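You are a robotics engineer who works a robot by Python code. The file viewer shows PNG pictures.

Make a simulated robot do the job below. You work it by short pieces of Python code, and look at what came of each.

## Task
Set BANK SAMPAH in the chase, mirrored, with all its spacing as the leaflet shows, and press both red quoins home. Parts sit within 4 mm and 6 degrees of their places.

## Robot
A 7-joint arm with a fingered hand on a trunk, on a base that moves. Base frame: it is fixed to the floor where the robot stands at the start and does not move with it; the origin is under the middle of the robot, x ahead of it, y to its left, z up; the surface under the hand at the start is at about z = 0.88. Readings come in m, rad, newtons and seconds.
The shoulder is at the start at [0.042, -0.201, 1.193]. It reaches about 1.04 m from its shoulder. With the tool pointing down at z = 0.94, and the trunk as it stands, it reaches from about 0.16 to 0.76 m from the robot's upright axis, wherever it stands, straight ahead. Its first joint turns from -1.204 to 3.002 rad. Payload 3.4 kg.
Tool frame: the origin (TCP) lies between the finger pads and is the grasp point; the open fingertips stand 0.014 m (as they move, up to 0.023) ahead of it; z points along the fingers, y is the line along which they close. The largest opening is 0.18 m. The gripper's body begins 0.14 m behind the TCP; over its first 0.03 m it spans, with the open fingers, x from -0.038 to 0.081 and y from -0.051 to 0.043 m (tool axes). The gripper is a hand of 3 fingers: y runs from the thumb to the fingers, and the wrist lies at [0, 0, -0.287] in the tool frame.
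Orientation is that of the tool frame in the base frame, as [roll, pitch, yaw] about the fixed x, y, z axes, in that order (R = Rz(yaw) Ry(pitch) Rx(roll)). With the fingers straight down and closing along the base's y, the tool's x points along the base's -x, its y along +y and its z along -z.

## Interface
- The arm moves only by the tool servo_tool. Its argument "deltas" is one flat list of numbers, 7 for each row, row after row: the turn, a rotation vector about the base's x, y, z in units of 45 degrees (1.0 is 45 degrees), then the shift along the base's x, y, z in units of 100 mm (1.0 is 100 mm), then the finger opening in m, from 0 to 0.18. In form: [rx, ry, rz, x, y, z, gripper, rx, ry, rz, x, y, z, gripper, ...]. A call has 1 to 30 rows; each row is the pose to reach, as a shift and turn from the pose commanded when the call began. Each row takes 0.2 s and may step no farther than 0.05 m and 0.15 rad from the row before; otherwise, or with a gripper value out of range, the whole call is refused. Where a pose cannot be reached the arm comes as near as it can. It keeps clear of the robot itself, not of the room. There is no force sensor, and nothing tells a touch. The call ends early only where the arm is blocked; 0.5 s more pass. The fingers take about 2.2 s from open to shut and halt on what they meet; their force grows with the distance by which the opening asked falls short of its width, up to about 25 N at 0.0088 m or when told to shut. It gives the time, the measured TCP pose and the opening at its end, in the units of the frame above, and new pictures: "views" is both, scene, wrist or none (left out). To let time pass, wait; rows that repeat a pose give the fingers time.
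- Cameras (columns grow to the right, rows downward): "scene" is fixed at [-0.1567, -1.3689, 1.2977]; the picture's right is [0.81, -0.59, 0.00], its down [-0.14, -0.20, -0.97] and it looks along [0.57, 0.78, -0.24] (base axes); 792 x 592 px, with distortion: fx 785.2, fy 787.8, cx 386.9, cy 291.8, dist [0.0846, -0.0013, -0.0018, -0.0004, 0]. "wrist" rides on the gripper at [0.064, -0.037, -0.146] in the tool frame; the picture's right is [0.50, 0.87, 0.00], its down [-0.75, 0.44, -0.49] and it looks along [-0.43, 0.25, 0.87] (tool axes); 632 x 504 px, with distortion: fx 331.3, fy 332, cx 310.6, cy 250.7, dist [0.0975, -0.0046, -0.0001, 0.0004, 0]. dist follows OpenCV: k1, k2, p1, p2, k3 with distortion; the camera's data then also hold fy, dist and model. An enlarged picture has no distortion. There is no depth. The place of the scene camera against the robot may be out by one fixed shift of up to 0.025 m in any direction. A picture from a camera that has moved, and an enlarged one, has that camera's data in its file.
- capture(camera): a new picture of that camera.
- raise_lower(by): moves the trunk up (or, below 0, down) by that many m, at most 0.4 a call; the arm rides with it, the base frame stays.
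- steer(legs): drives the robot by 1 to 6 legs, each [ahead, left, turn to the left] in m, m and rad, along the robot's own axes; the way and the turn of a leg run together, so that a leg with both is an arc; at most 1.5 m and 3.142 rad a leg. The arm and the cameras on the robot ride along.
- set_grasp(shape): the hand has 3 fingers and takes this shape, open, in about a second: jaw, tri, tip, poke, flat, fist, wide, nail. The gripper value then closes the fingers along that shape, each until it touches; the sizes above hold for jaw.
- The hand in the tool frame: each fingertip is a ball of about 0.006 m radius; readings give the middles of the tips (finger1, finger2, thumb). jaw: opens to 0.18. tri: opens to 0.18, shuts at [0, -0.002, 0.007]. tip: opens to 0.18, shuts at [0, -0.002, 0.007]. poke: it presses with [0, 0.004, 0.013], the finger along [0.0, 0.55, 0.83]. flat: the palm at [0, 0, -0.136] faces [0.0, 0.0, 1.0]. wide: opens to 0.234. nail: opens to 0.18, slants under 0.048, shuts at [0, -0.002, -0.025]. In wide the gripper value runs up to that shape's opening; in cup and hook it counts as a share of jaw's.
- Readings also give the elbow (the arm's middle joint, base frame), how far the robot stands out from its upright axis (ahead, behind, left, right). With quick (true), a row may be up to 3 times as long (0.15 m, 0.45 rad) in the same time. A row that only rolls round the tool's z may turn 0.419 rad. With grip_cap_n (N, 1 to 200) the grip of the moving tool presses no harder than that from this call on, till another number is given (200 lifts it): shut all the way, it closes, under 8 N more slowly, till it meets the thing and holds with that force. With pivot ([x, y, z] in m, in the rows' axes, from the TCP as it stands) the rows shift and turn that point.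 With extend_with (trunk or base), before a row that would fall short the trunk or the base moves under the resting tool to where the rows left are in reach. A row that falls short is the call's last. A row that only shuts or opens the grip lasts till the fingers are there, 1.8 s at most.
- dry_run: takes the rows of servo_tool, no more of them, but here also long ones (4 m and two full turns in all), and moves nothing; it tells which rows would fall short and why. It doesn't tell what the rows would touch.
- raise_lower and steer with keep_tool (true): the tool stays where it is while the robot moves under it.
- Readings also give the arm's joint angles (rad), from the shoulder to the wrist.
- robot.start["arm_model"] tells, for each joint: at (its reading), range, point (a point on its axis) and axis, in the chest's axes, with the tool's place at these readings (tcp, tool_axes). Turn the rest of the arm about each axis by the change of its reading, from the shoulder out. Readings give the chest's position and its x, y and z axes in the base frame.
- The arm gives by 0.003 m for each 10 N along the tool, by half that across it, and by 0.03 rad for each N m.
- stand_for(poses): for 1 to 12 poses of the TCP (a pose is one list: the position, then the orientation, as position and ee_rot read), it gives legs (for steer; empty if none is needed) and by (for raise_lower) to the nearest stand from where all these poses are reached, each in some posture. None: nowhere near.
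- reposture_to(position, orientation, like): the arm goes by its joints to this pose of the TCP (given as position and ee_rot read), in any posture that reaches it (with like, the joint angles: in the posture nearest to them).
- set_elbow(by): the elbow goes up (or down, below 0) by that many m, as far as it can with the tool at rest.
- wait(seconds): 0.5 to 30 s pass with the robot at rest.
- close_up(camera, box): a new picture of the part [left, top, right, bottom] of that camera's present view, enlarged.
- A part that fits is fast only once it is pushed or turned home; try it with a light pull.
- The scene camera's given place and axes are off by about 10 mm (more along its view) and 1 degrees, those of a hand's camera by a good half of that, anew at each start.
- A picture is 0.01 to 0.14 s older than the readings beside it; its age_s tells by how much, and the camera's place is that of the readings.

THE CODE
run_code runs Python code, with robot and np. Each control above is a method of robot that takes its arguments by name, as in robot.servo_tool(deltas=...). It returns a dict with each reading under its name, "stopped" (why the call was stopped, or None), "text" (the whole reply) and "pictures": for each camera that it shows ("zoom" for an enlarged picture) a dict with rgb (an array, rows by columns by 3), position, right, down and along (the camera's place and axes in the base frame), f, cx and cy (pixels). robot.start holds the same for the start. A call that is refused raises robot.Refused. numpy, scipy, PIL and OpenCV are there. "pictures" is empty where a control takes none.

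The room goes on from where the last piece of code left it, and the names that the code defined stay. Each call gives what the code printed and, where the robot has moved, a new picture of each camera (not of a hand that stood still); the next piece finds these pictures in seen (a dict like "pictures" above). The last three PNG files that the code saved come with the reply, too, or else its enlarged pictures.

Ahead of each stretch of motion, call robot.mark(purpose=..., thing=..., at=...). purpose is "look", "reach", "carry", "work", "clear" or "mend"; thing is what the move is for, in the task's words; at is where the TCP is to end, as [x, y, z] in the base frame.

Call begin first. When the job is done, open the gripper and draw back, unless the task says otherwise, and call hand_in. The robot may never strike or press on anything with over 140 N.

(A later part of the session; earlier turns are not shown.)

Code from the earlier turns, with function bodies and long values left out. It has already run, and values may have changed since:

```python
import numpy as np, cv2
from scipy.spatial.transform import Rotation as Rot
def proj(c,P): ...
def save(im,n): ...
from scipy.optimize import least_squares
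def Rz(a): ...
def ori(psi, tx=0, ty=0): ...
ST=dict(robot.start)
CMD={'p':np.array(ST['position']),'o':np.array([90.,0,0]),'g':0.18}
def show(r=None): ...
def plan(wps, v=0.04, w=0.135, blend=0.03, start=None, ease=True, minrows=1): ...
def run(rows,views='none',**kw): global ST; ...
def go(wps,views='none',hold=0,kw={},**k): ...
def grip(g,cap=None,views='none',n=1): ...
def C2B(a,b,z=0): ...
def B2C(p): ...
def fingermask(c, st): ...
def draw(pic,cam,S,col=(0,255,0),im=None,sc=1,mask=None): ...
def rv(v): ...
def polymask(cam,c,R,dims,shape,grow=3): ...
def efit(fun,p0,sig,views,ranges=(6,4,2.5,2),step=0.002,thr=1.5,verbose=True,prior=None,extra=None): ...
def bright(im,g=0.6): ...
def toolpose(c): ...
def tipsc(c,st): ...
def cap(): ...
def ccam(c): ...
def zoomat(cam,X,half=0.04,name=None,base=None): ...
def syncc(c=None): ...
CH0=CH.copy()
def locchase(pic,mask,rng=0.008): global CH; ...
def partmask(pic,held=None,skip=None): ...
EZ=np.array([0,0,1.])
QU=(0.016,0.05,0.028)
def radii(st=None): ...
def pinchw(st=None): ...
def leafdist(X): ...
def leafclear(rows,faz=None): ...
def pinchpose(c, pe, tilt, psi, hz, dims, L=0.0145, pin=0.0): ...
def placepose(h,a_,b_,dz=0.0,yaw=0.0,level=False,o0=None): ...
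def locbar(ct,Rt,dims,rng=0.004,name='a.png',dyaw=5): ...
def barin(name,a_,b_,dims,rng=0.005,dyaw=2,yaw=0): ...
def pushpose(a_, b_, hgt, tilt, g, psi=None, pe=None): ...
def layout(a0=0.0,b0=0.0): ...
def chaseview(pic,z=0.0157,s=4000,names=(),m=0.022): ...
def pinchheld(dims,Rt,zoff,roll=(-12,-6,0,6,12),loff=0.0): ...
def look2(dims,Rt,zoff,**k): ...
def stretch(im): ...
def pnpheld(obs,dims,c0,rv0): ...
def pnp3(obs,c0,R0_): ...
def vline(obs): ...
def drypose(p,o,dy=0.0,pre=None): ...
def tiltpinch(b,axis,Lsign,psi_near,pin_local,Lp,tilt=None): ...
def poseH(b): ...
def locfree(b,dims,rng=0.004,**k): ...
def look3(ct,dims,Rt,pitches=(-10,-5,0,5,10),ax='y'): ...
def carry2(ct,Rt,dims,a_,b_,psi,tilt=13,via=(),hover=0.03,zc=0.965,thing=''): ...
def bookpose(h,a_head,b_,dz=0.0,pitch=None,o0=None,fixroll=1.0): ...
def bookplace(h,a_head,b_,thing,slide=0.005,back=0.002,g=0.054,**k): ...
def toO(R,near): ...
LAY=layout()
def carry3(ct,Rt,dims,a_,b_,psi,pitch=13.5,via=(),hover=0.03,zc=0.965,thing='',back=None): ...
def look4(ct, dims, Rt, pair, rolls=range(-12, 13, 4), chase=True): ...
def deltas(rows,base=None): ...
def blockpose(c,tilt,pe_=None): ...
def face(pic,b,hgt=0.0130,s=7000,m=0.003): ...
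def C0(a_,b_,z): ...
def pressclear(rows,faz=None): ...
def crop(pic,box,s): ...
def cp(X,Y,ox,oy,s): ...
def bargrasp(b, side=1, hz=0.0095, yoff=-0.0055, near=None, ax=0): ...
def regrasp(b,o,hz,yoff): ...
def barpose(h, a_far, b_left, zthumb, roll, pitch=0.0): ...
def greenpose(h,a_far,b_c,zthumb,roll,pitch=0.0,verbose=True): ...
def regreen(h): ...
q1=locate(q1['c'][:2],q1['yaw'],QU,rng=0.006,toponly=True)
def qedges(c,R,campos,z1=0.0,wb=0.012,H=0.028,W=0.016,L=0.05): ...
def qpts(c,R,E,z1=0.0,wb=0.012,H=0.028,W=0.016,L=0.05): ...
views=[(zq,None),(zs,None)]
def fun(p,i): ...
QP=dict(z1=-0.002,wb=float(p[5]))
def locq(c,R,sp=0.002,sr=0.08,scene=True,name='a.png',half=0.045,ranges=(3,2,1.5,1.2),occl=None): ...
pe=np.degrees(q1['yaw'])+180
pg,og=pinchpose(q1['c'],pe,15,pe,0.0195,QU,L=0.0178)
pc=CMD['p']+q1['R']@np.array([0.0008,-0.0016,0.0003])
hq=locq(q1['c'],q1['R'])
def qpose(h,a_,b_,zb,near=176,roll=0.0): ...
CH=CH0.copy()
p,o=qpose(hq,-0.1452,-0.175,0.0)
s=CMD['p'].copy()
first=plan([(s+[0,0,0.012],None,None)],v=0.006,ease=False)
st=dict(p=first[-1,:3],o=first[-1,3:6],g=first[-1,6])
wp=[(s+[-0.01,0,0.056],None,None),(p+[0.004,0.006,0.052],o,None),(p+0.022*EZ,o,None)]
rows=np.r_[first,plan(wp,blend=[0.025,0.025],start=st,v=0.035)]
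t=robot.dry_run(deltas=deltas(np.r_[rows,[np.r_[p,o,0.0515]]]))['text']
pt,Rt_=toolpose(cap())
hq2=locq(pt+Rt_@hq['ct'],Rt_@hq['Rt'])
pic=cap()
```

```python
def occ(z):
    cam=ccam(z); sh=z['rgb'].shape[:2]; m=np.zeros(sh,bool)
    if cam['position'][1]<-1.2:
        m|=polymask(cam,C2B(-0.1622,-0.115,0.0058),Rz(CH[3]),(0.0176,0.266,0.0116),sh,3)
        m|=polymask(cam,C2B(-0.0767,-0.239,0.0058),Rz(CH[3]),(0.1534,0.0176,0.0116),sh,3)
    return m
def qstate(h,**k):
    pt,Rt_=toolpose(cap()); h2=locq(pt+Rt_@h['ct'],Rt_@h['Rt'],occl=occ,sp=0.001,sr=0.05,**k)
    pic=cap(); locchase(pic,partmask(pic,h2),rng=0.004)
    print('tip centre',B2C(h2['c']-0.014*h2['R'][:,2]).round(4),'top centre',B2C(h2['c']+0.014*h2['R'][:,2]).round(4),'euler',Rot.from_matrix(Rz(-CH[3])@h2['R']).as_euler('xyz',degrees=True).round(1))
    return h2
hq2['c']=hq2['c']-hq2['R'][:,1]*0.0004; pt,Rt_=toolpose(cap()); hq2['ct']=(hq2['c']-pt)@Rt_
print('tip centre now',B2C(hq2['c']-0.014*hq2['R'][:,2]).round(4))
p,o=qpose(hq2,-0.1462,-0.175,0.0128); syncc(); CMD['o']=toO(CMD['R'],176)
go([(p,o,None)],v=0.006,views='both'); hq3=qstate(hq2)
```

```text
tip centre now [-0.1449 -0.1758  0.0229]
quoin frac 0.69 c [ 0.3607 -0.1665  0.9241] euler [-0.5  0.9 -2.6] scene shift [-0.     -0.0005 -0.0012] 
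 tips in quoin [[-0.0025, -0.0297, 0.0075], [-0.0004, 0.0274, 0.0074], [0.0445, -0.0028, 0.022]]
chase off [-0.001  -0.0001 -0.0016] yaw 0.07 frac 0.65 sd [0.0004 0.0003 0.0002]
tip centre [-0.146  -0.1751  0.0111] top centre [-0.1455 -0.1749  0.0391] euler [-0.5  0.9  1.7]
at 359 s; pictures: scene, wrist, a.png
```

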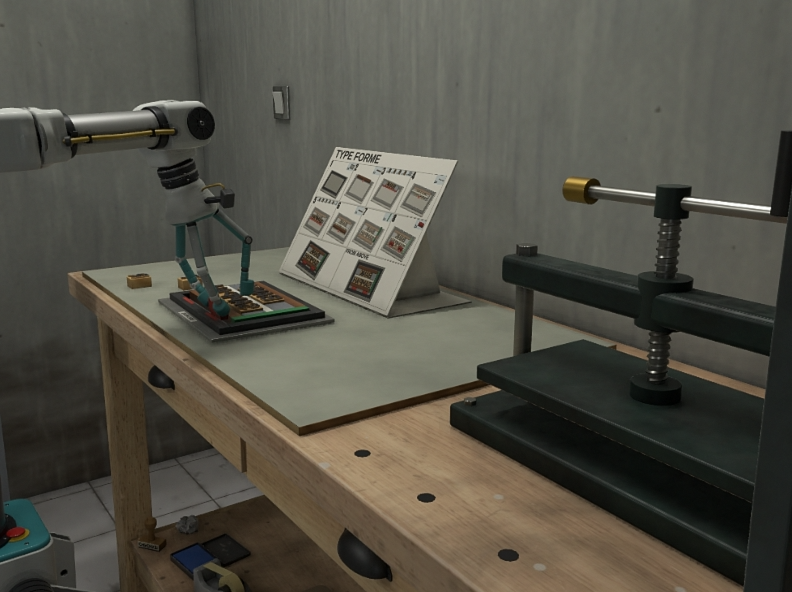

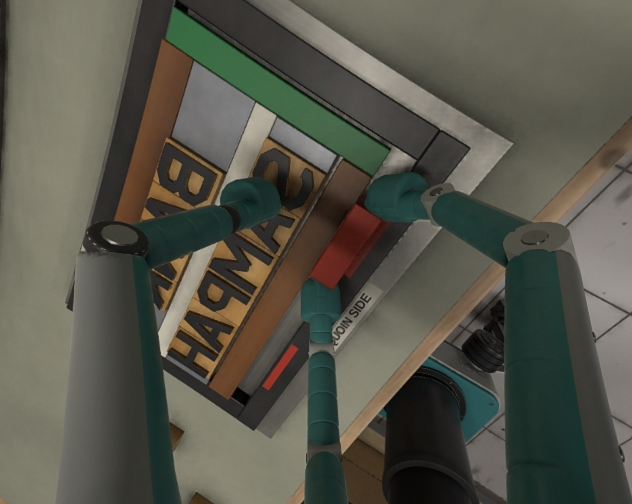

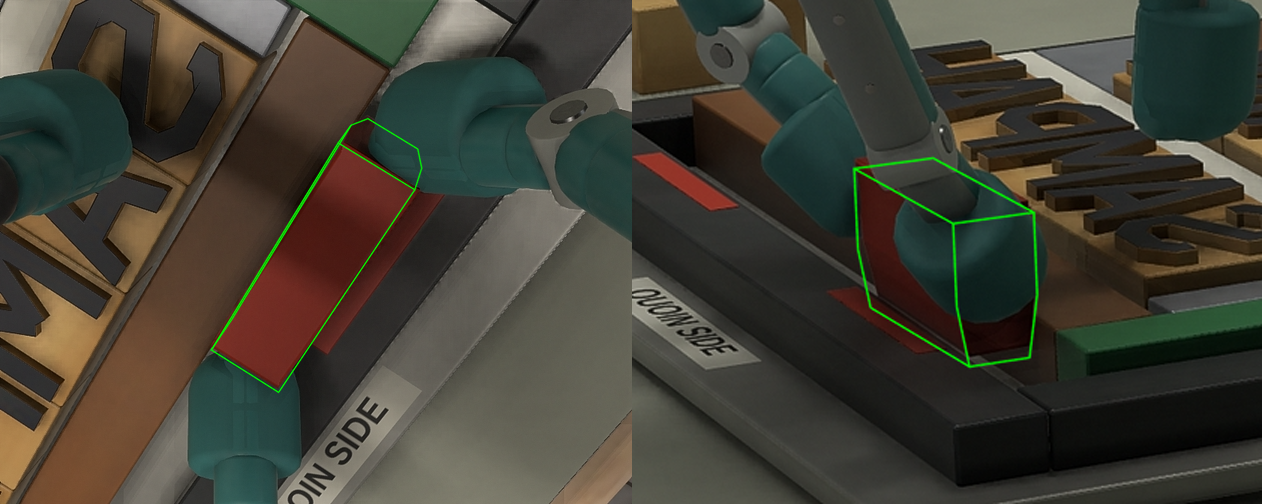

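```python
zs=zoomat('scene',hq3['c'],0.03); save(cv2.resize(bright(zs['rgb'],0.6)[160:430,220:580],None,fx=3,fy=3,interpolation=cv2.INTER_CUBIC),'a.png')
show(); print(toolpose(cap())[0]-p, hq2['ct'],hq3['ct'])
pt,Rt_=toolpose(cap()); c=pt+Rt_@hq2['ct']; R=Rt_@hq2['Rt']; print('rigid: tip',B2C(c-0.014*R[:,2]),Rot.from_matrix(Rz(-CH[3])@R).as_euler('xyz',degrees=True))
zq=zoomat('wrist',c,0.045); cam=ccam(zq); save(np.concatenate([bright(zq['rgb'],0.6),draw(zq,cam,qpts(c,R,qedges(c,R,cam['position'],**QP),**QP),sc=1)],1),'b.png')
```

```text
t 358.7 p [ 0.3735 -0.1673  0.9426] psi 174.7 z [ 0.293 -0.032 -0.955] g 0.0516 stop None
  tips [[0.0286, 0.0159, 0.0063], [-0.0285, 0.0165, 0.0065], [-0.0005, -0.032, 0.0067]] 
  q [1.648, 1.871, -1.538, 2.121, -1.66, 1.34, 0.349] elbow [-0.0448, -0.2712, 1.2122] base [-0.002, 0.3083, -0.004] chest [0.0163, 0.2997, 1.2128]
[-0.0005  0.     -0.0025] [-0.001   0.0171  0.0133] [-0.0011  0.0172  0.0139]
rigid: tip [-0.1459 -0.1752  0.0117] [-0.2538  0.28    0.2415]
at 359 s; pictures: a.png, b.png
```

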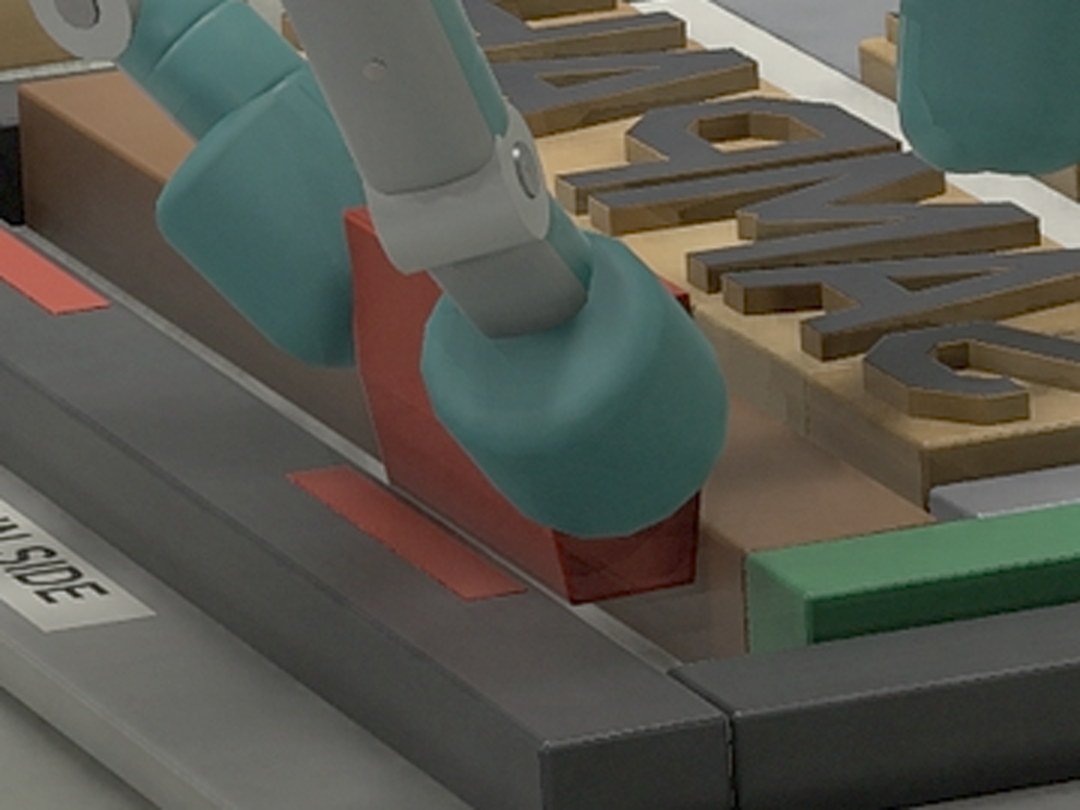

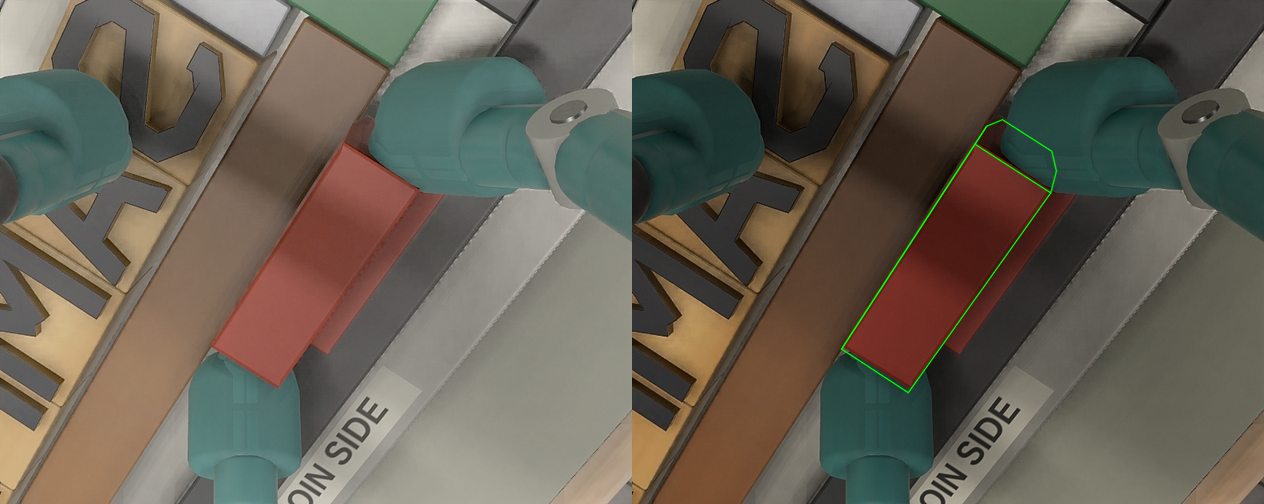

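```python
p,o=qpose(hq2,-0.1452,-0.175,0.0003); syncc(); CMD['o']=toO(CMD['R'],176)
go([(p,o,None)],v=0.004,views='both'); show(); print('short',toolpose(cap())[0]-p)
def qlook(h):
    pt,Rt_=toolpose(cap()); c=pt+Rt_@h['ct']; R=Rt_@h['Rt']; pic=cap(); locchase(pic,partmask(pic,dict(c=c,R=R,dims=QU)),rng=0.004)
    print('rigid: tip',B2C(c-0.014*R[:,2]),Rot.from_matrix(Rz(-CH[3])@R).as_euler('xyz',degrees=True))
    zq=zoomat('wrist',c,0.045); cam=ccam(zq); save(np.concatenate([bright(zq['rgb'],0.6),draw(zq,cam,qpts(c,R,qedges(c,R,cam['position'],**QP),**QP),sc=1)],1),'b.png')
    zs=zoomat('scene',c,0.03); save(cv2.resize(bright(zs['rgb'],0.6)[160:430,220:580],None,fx=3,fy=3,interpolation=cv2.INTER_CUBIC),'a.png')
qlook(hq2)
```

```text
t 360.0 p [ 0.3729 -0.1669  0.9347] psi 174.4 z [ 0.299 -0.031 -0.954] g 0.0513 stop None
  tips [[0.0286, 0.0159, 0.0063], [-0.0285, 0.0165, 0.0065], [-0.0005, -0.032, 0.0067]] 
  q [1.641, 1.878, -1.546, 2.129, -1.669, 1.314, 0.36] elbow [-0.0495, -0.2703, 1.2103] base [-0.002, 0.3083, -0.004] chest [0.02, 0.2995, 1.2087]
short [0.0005 0.0025 0.0021]
chase off [-0.0003  0.002  -0.001 ] yaw 0.06 frac 0.65 sd [0.0003 0.0003 0.0002]
rigid: tip [-0.1453 -0.1745  0.0018] [ 0.106  -0.1915 -0.2025]
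at 360 s; pictures: scene, wrist, b.png, a.png
```

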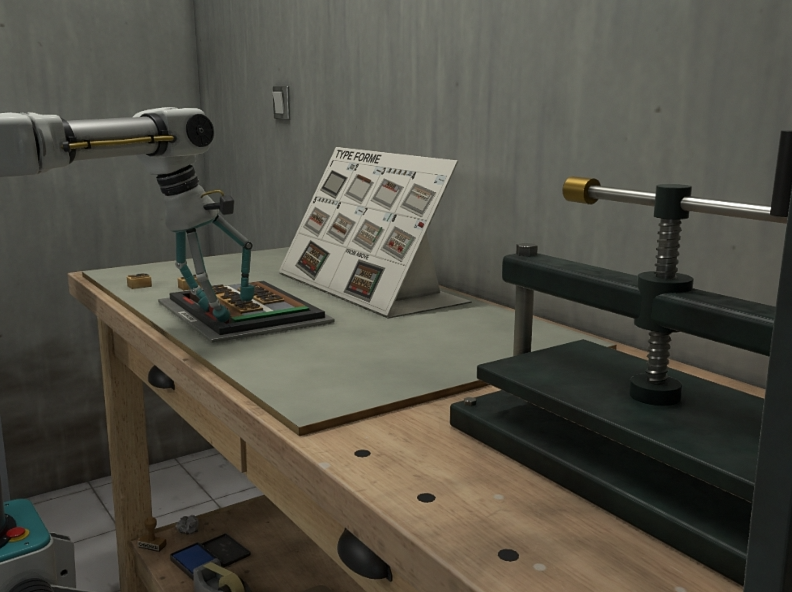

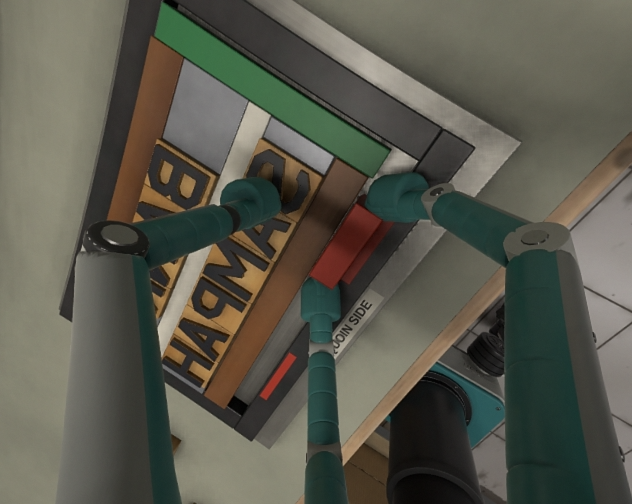

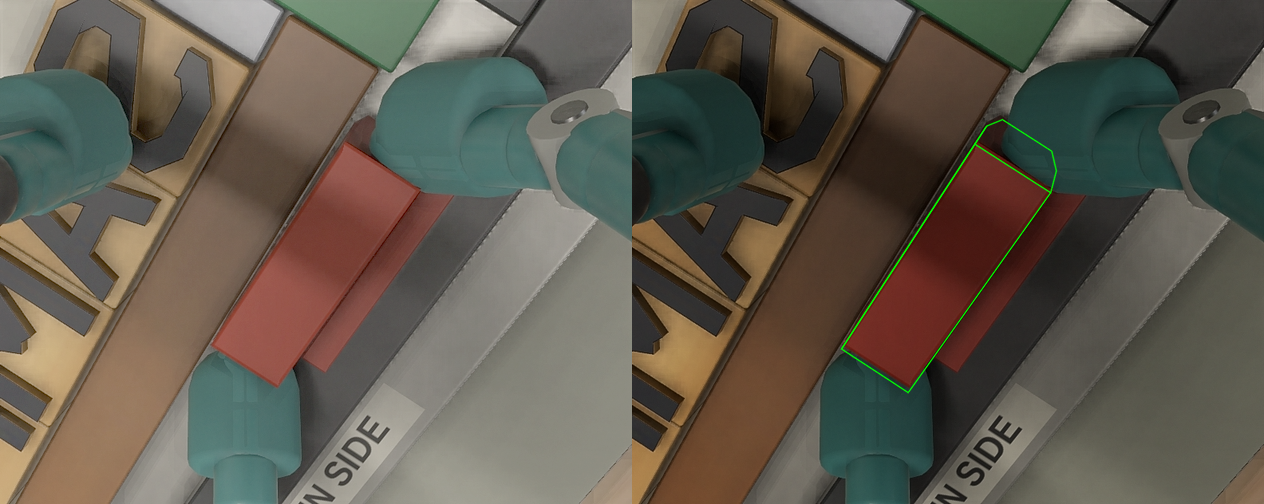

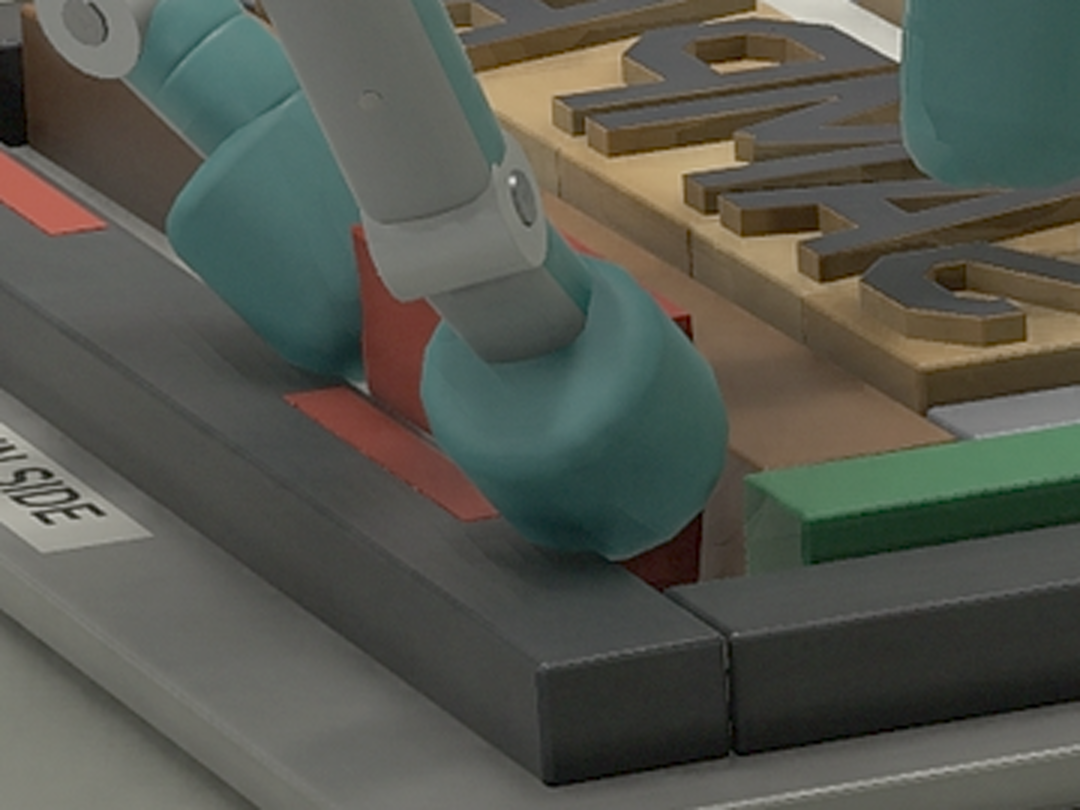

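```python
robot.mark(purpose='clear',thing='first red quoin',at=[float(x) for x in CMD['p']])
grip(0.070,None,'both',n=2); show()
def qin(b_,zb=0.001):
    pic=cap(); c=C2B(-0.1452,b_,0.014+zb); locchase(pic,partmask(pic,dict(c=c,R=Rz(CH[3]),dims=QU)),rng=0.004); c=C2B(-0.1452,b_,0.014+zb)
    zs=zoomat('scene',c,0.03); zq=zoomat('wrist',c,0.045); cam=ccam(zq); R=Rz(CH[3])
    save(np.concatenate([bright(zq['rgb'],0.6),draw(zq,cam,qpts(c,R,qedges(c,R,cam['position'],**QP),**QP),sc=1)],1),'b.png')
    save(cv2.resize(bright(zs['rgb'],0.6)[160:430,220:580],None,fx=3,fy=3,interpolation=cv2.INTER_CUBIC),'a.png'); return zs,zq
ZS1,ZQ1=qin(-0.175)
```

```text
t 361.8 p [ 0.3738 -0.167   0.9322] psi 174.3 z [ 0.297 -0.032 -0.954] g 0.0686 stop None
  tips [[0.034, 0.0218, 0.007], [-0.0341, 0.0226, 0.0071], [0.0003, -0.0407, 0.0064]] 
  q [1.639, 1.878, -1.546, 2.129, -1.669, 1.314, 0.36] elbow [-0.0495, -0.2703, 1.2103] base [-0.002, 0.3083, -0.004] chest [0.0198, 0.2997, 1.2087]
chase off [-0.0001  0.0005 -0.0012] yaw 0.04 frac 0.62 sd [0.0003 0.0003 0.0002]
at 362 s; pictures: scene, wrist, b.png, a.png
```

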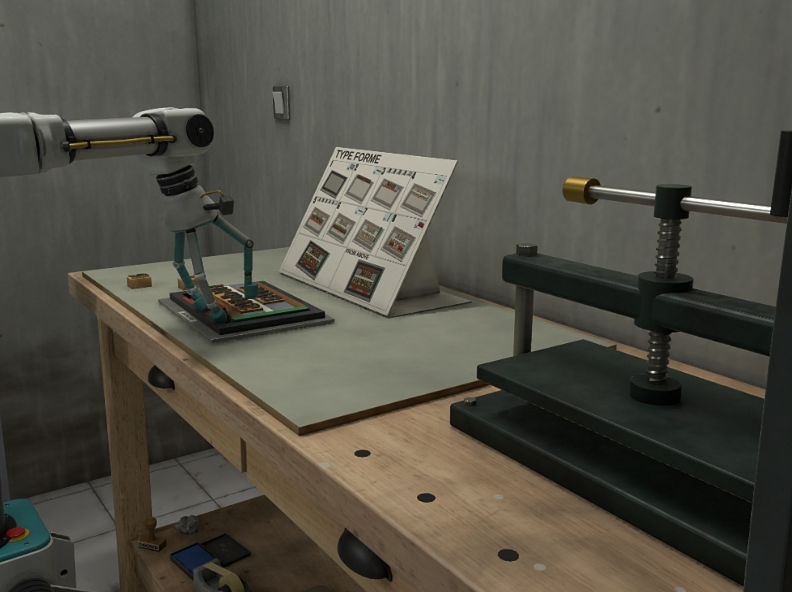

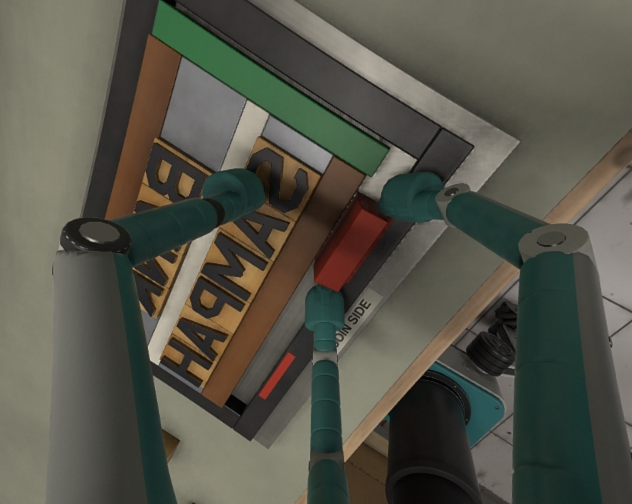

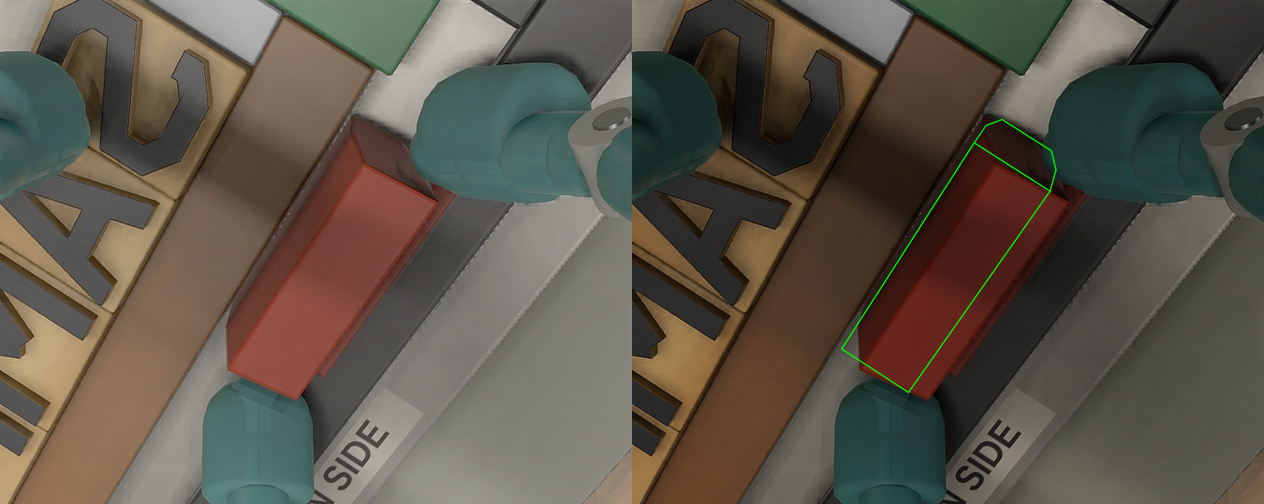

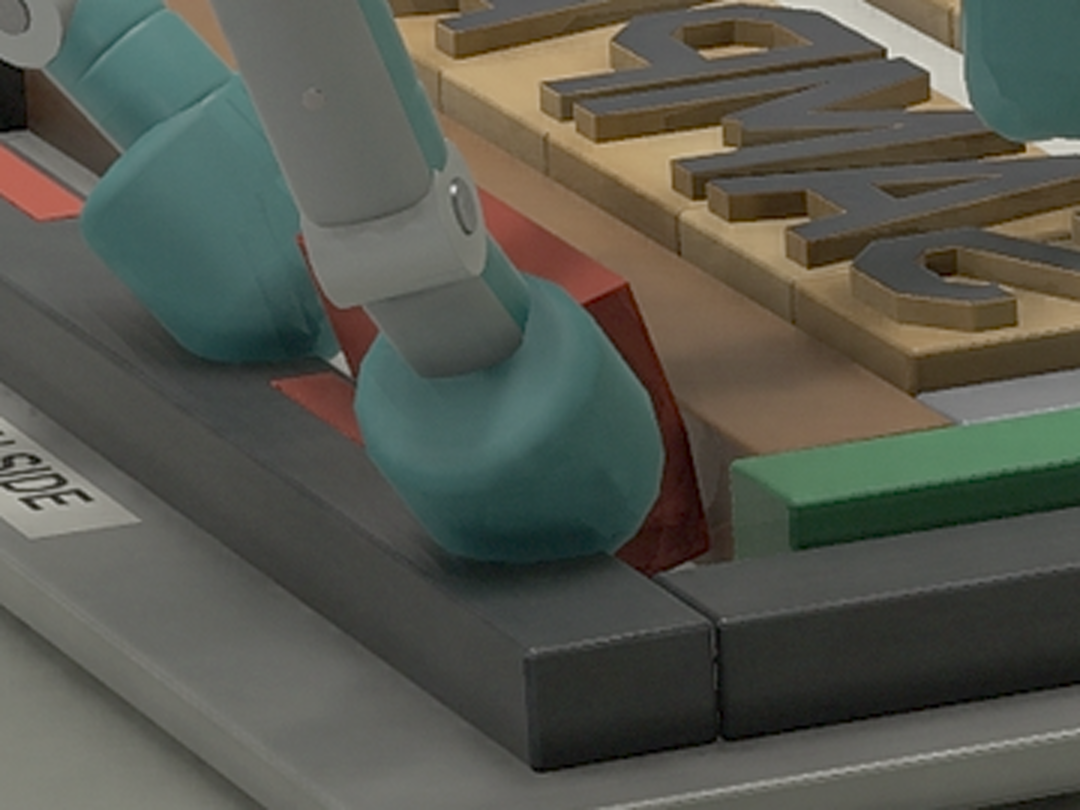

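```python
c0=C2B(-0.147,-0.175,0.0165); R0q=Rz(CH[3])@Rot.from_euler('y',-17,degrees=True).as_matrix()
hq4=locq(c0,R0q,occl=occ,sp=0.002,sr=0.08)
print('tip centre',B2C(hq4['c']-0.014*hq4['R'][:,2]).round(4),'top centre',B2C(hq4['c']+0.014*hq4['R'][:,2]).round(4),'euler',Rot.from_matrix(Rz(-CH[3])@hq4['R']).as_euler('xyz',degrees=True).round(1))
print('tips',B2C(tipsc(cap(),ST)).round(4))
save(chaseview(cap(),0.0157,names=list(LAY)[:18]),'b.png')
```

```text
quoin frac 0.76 c [ 0.361  -0.1655  0.9156] euler [  0.5 -15.   -4.4] scene shift [ 0.0004 -0.     -0.0006] 
 tips in quoin [[-0.0059, -0.0344, 0.006], [-0.0053, 0.0337, 0.0047], [0.0572, -0.0019, 0.0086]]
tip centre [-0.1426 -0.1745  0.0027] top centre [-0.1499 -0.1748  0.0297] euler [  0.5 -15.   -0.1]
tips [[-0.1535 -0.2091  0.0202]
 [-0.1526 -0.141   0.0197]
 [-0.0932 -0.1768  0.0393]]
at 362 s; pictures: a.png, b.png
```

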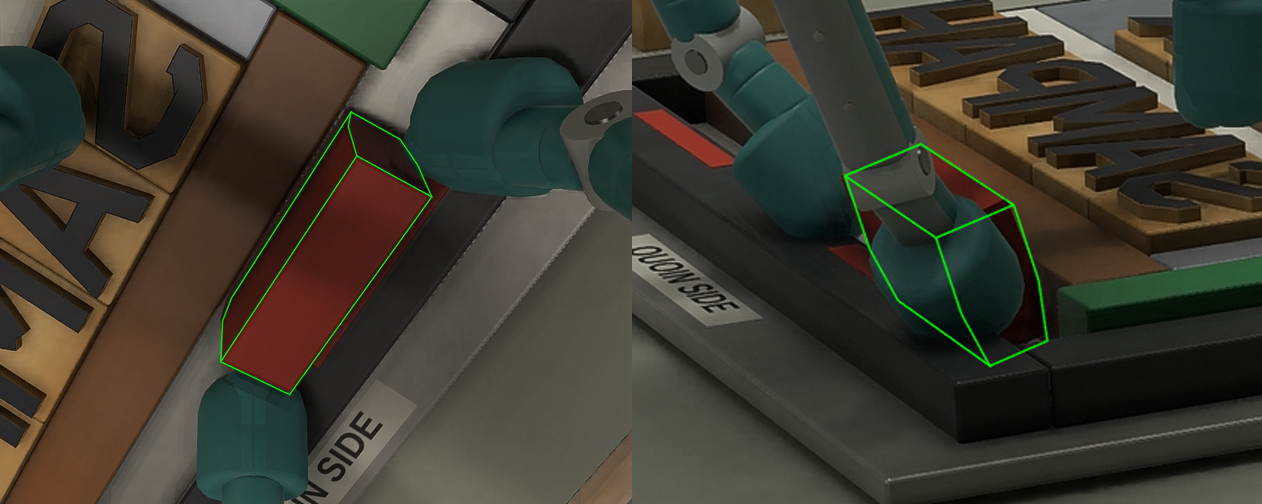

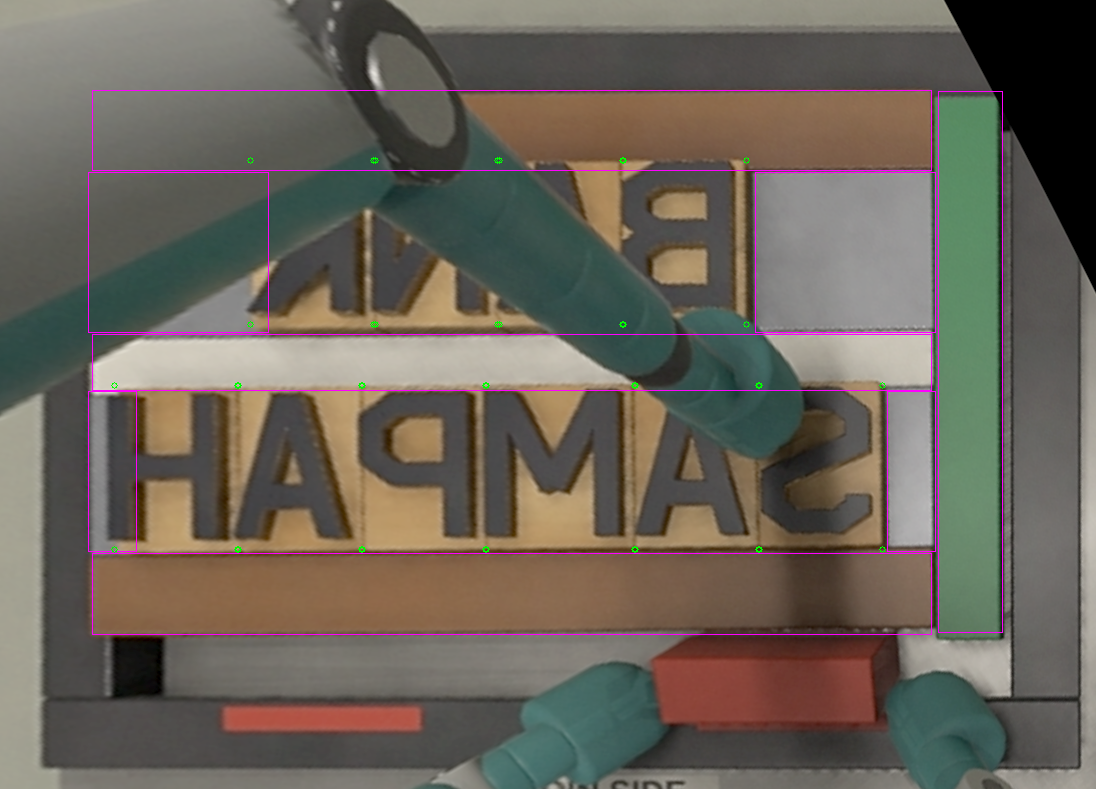

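```python
def presspose(a_,b_,ztop):
    # shut fingertips, hand upright, ball bottoms at ztop
    psi=np.degrees(CH[3])+180; o=np.array([psi,0,0]); R=ori(*o)
    return C2B(a_,b_,ztop+0.0067)-R@np.array([0,-0.0015,0.0068]),o
pp,op=presspose(-0.1490,-0.175,0.0385)
robot.mark(purpose='work',thing='first red quoin',at=[float(x) for x in presspose(-0.1452,-0.175,0.028)[0]])
syncc(); CMD['o']=toO(CMD['R'],176); s=CMD['p'].copy()
rows=plan([(s+[0,0,0.022],None,0.070),(pp+[0,0,0.004],op,0.02),(pp,op,0.0)],v=0.012,w=0.1,blend=0.004); print(len(rows),rows[:,6].round(3))
run(rows,grip_cap_n=200); grip(0.0,None,'both'); show(); print('tips',B2C(tipsc(cap(),ST)).round(4))
hq5=locq(hq4['c'],hq4['R'],occl=occ,sp=0.002,sr=0.1,name='b.png')
print('tip centre',B2C(hq5['c']-0.014*hq5['R'][:,2]).round(4),'top centre',B2C(hq5['c']+0.014*hq5['R'][:,2]).round(4),'euler',Rot.from_matrix(Rz(-CH[3])@hq5['R']).as_euler('xyz',degrees=True).round(1))
def szoom(b_,name='a.png'):
    zs=zoomat('scene',Rz(CH0[3])@np.array([-0.1452,b_,0.015])+CH0[:3],0.03); im=cv2.resize(bright(zs['rgb'],0.6)[160:430,220:580],None,fx=3,fy=3,interpolation=cv2.INTER_CUBIC)
    if name: save(im,name)
    return zs,im
ZS2,_=szoom(-0.175)
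```

```text
8 [0.07  0.07  0.061 0.047 0.033 0.017 0.006 0.   ]
t 364.6 p [ 0.3581 -0.1647  0.9512] psi 175.5 z [ 0.001  0.006 -1.   ] g 0.0 stop None
  tips [[0.0044, 0.0039, 0.0072], [-0.0028, 0.005, 0.0069], [-0.0003, -0.0011, 0.0062]] 
  q [1.597, 1.695, -1.447, 1.946, -1.536, 1.651, 0.328] elbow [0.0224, -0.2845, 1.2131] base [-0.002, 0.3083, -0.004] chest [0.0205, 0.2994, 1.2087]
tips [[-0.1536 -0.1796  0.0448]
 [-0.1547 -0.1724  0.0451]
 [-0.1486 -0.175   0.0458]]
quoin frac 0.80 c [ 0.3619 -0.1656  0.9159] euler [ -0.5 -15.4  -4.3] scene shift [-0.0005  0.0002 -0.0007] 
 tips in quoin [[-0.0003, -0.0053, 0.0294], [-0.0013, 0.0019, 0.0301], [0.0048, -0.0006, 0.0291]]
tip centre [-0.1417 -0.1748  0.003 ] top centre [-0.1492 -0.1745  0.03  ] euler [ -0.5 -15.4   0. ]
at 365 s; pictures: scene, wrist, b.png, a.png
```

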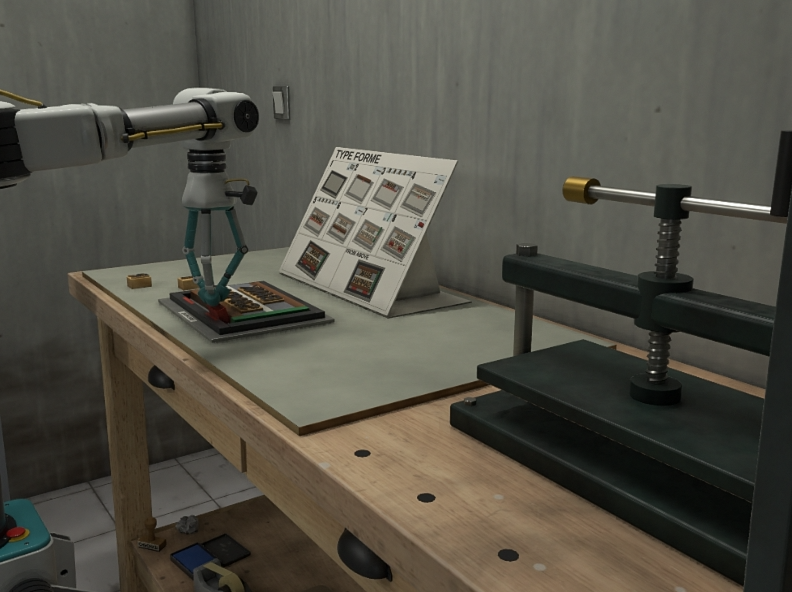

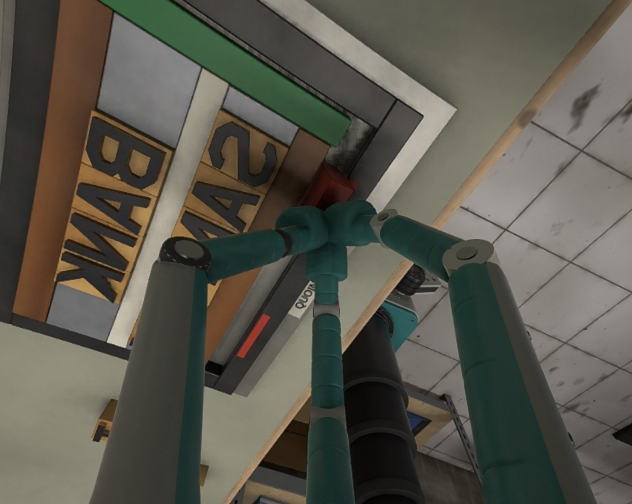

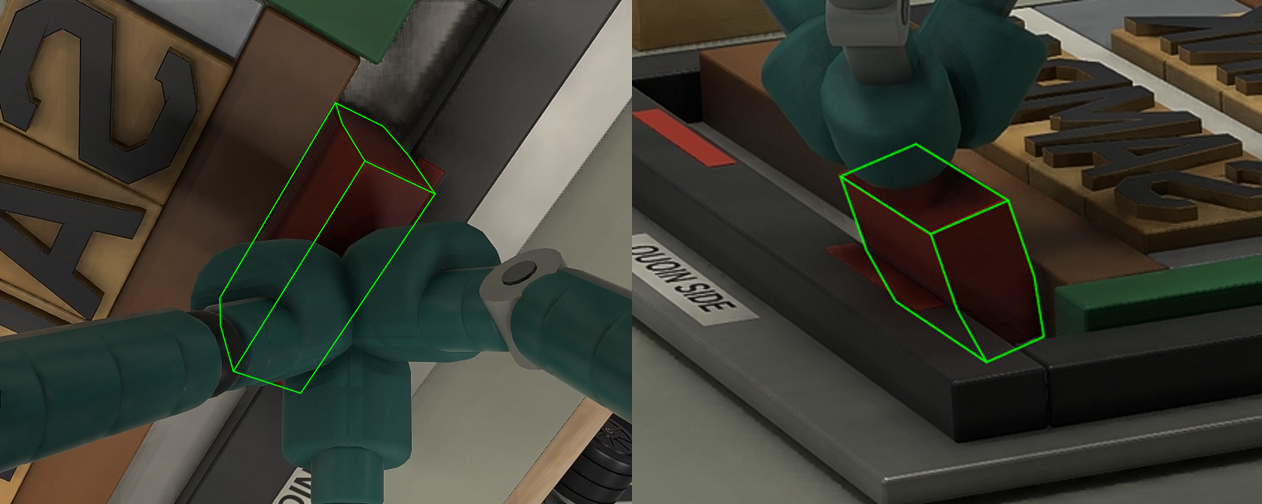

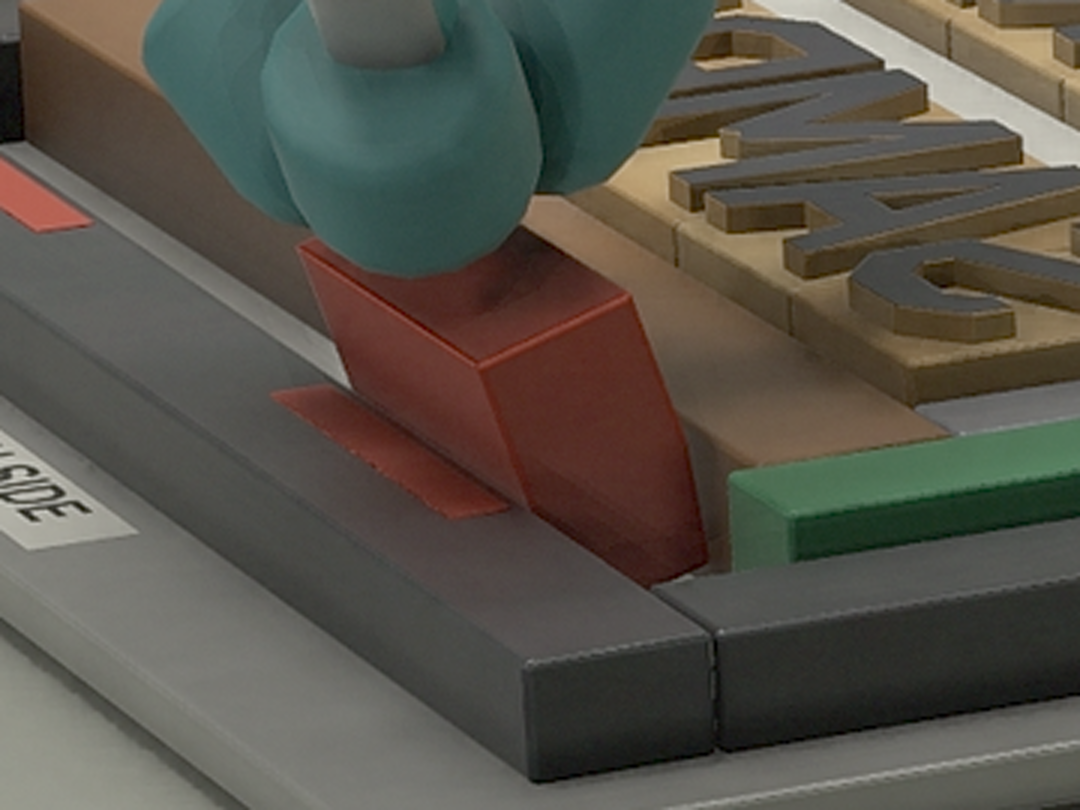

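```python
def presspose(a_,b_,ztop):
    psi=np.degrees(CH[3])+180; o=np.array([psi,0,0]); R=ori(*o)
    return C2B(a_,b_,ztop+0.0067)-R@np.array([0.0003,0.0022,0.0068]),o
pic=cap(); locchase(pic,partmask(pic,hq5),rng=0.004); print('tips',B2C(tipsc(pic,ST)).round(4), 'top',B2C(hq5['c']+0.014*hq5['R'][:,2]).round(4))
W_=[presspose(a_,-0.175,z_)+(None,) for a_,z_ in[(-0.1490,0.0325),(-0.1455,0.0280),(-0.1450,0.0235)]]
syncc(); CMD['o']=toO(CMD['R'],176)
go(W_,v=0.003,blend=0.001,views='both'); show(); print('give',toolpose(cap())[0]-W_[-1][0]); print('tips',B2C(tipsc(cap(),ST)).round(4))
ZS3,_=szoom(-0.175)
```

```text
chase off [ 0.0002 -0.0004 -0.0001] yaw 0.07 frac 0.69 sd [0.0004 0.0003 0.0002]
tips [[-0.1541 -0.1786  0.0437]
 [-0.1552 -0.1714  0.044 ]
 [-0.1491 -0.174   0.0447]] top [-0.1497 -0.1735  0.0289]
t 366.2 p [ 0.3662 -0.1668  0.943 ] psi 175.9 z [ 0.001 -0.003 -1.   ] g 0.0 stop None
  tips [[0.0042, 0.0036, 0.0073], [-0.0028, 0.005, 0.0069], [-0.0003, -0.0011, 0.0062]] 
  q [1.58, 1.674, -1.457, 1.927, -1.552, 1.628, 0.323] elbow [0.0286, -0.2784, 1.215] base [-0.002, 0.3083, -0.004] chest [0.0194, 0.2997, 1.2102]
give [0.0002 0.0002 0.0063]
tips [[-0.1462 -0.1787  0.036 ]
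 [-0.1476 -0.1717  0.0364]
 [-0.1415 -0.1742  0.0371]]
at 366 s; pictures: scene, wrist, a.png
```

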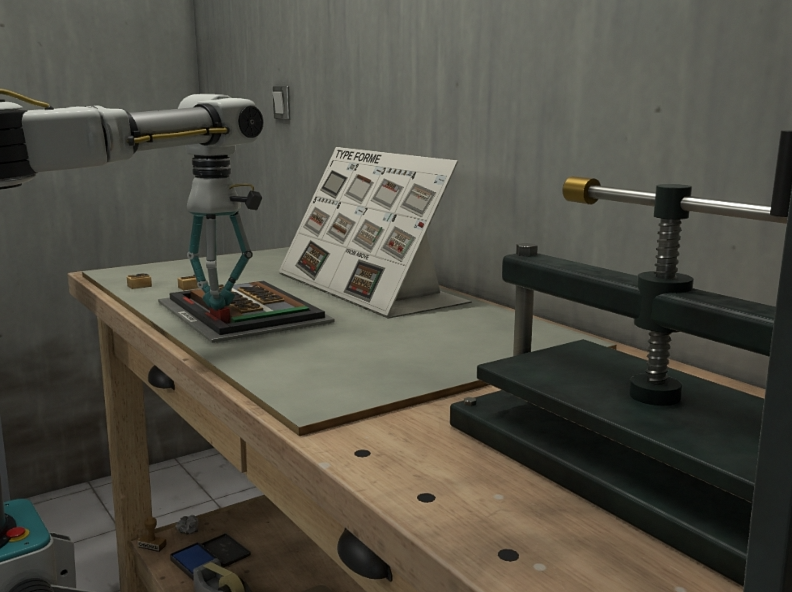

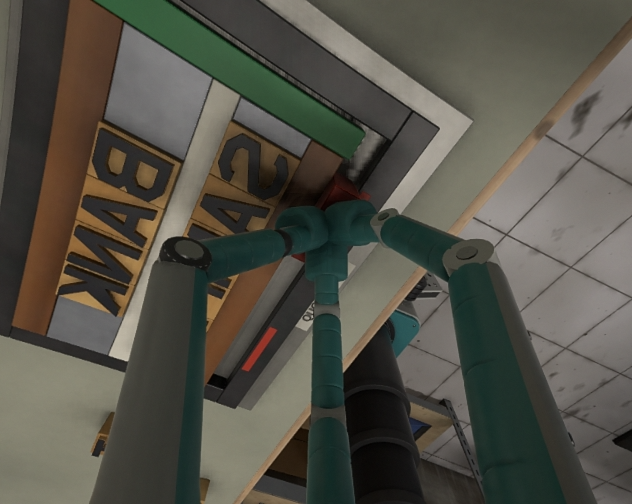

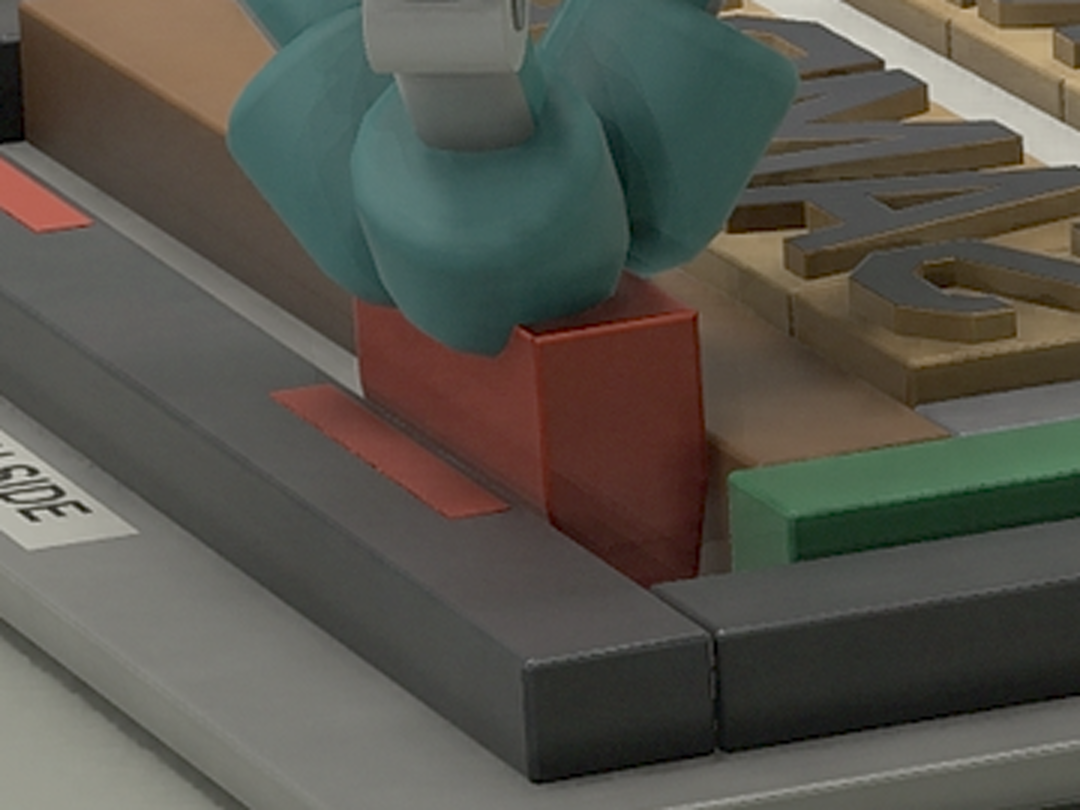

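```python
def sc3(X,Y): return cp(X,Y,220,160,3)
def scenefit(zs,ref,pts,b_,fixb=0.0005):
    cam=ccam(zs)
    def f(p):
        r=[]
        for X,uv in ref: r+=list(proj(cam,Rz(CH0[3])@np.array(X)+CH0[:3]+p[:3])-uv)
        R=Rot.from_euler('xy',p[6:8]).as_matrix()
        for X,uv in pts: r+=list(proj(cam,Rz(CH0[3])@(p[3:6]+R@np.array(X))+CH0[:3]+p[:3])-uv)
        return np.r_[np.array(r)/0.5,p[:3]/0.003,(p[4]-b_)/fixb,p[6:8]/0.1]
    s=least_squares(f,np.r_[0,0,0,-0.145,b_,0.0,0,0],x_scale=0.001); p=s.x
    print('shift',p[:3].round(4),'tip centre',p[3:6].round(4),'tilt',np.degrees(p[6:8]).round(1),'res',(s.fun[:-6]*0.5).round(1)); return p
REF=[((-CH0[4]-CH0[6],-CH0[5]-CH0[9],0.0116),sc3(526,663)),((-CH0[4]-CH0[6],-CH0[5]-CH0[9],0.0),sc3(528,782)),((-CH0[4],-CH0[5],0.0116),sc3(651,587)),((-CH0[4],-CH0[5]-CH0[9],0.0116),sc3(718,631))]
scenefit(ZS3,REF,[((0.008,-0.025,0.028),sc3(698,311)),((-0.008,-0.025,0.028),sc3(535,335)),((0.008,-0.025,0.012),sc3(707,462))],-0.1742)
scenefit(ZS2,REF,[((0.008,-0.025,0.028),sc3(632,292)),((-0.008,-0.025,0.028),sc3(478,366)),((-0.008,0.025,0.028),sc3(297,246)),((0.006,-0.025,0.0),sc3(709,563))],-0.1742)
print(CH0)
```

```text
shift [-0.0018 -0.0023  0.0014] tip centre [-0.1436 -0.1742  0.0037] tilt [ 6.6 -1.9] res [ 1.4 -0.4  3.   0.9 -2.8 -0.9 -1.6  0.4  0.3 -1.3  0.3  0.6 -0.5  0.7]
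shift [-0.0018 -0.0024  0.0015] tip centre [-0.1412 -0.1742  0.0011] tilt [ -0.2 -17. ] res [ 1.4 -0.4  3.   0.9 -2.8 -0.9 -1.6  0.4 -0.1  0.4 -0.1 -0.5 -0.1 -0.   0.3  0.1]
[ 0.5201 -0.0028  0.9006 -0.0758  0.1534  0.2302  0.0173  0.0116  0.0122  0.0178  0.0066]
at 366 s; pictures: none, as the robot has not moved
```

```python
def scenefit(zs,ref,pts,b_,fixb=0.0005,sp=0.02):
    cam=ccam(zs)
    def f(p):
        r=[]
        for X,uv in ref: r+=list(proj(cam,Rz(CH0[3])@np.array(X)+CH0[:3]+p[:3])-uv)
        R=Rot.from_euler('xy',p[6:8]).as_matrix()
        for X,uv in pts: r+=list(proj(cam,Rz(CH0[3])@(p[3:6]+R@np.array(X))+CH0[:3]+p[:3])-uv)
        return np.r_[np.array(r)/0.5,p[:3]/0.003,(p[4]-b_)/fixb,p[6]/sp,p[7]/0.2]
    s=least_squares(f,np.r_[0,0,0,-0.145,b_,0.0,0,0],x_scale=0.001); p=s.x
    print('shift',p[:3].round(4),'tip centre',p[3:6].round(4),'tilt',np.degrees(p[6:8]).round(1),'res',(s.fun[:-6]*0.5).round(1)); return p
REF=[((-CH0[4]-0.018,-CH0[5]-0.018,0.012),sc3(526,663)),((-CH0[4]-0.018,-CH0[5]-0.018,0.0),sc3(528,782)),((-CH0[4],-CH0[5]-0.018,0.012),sc3(718,631))]
scenefit(ZS3,REF,[((0.008,-0.025,0.028),sc3(698,311)),((-0.008,-0.025,0.028),sc3(535,335)),((0.008,-0.025,0.012),sc3(707,462))],-0.1742,sp=0.002)
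scenefit(ZS2,REF,[((0.008,-0.025,0.028),sc3(632,292)),((-0.008,-0.025,0.028),sc3(478,366)),((-0.008,0.025,0.028),sc3(297,246)),((0.006,-0.025,0.0),sc3(709,563))],-0.1742)
save(cv2.resize(bright(ZS3['rgb'],0.5)[250:370,370:490],None,fx=8,fy=8,interpolation=cv2.INTER_CUBIC),'a.png')
```

```text
shift [ 0.0007  0.003  -0.0004] tip centre [-0.1428 -0.1741  0.0002] tilt [ 0.  -1.5] res [-0.2 -1.   1.4  1.5 -1.2 -0.5 -0.5 -1.7 -0.1 -0.3  0.7  2. ]
shift [-0.0004  0.0004  0.0004] tip centre [-0.1413 -0.1742  0.0013] tilt [ -0.1 -17. ] res [-0.3 -1.   1.4  1.6 -1.1 -0.5 -0.2  0.5 -0.  -0.4 -0.  -0.   0.2 -0.1]
at 366 s; pictures: a.png
```

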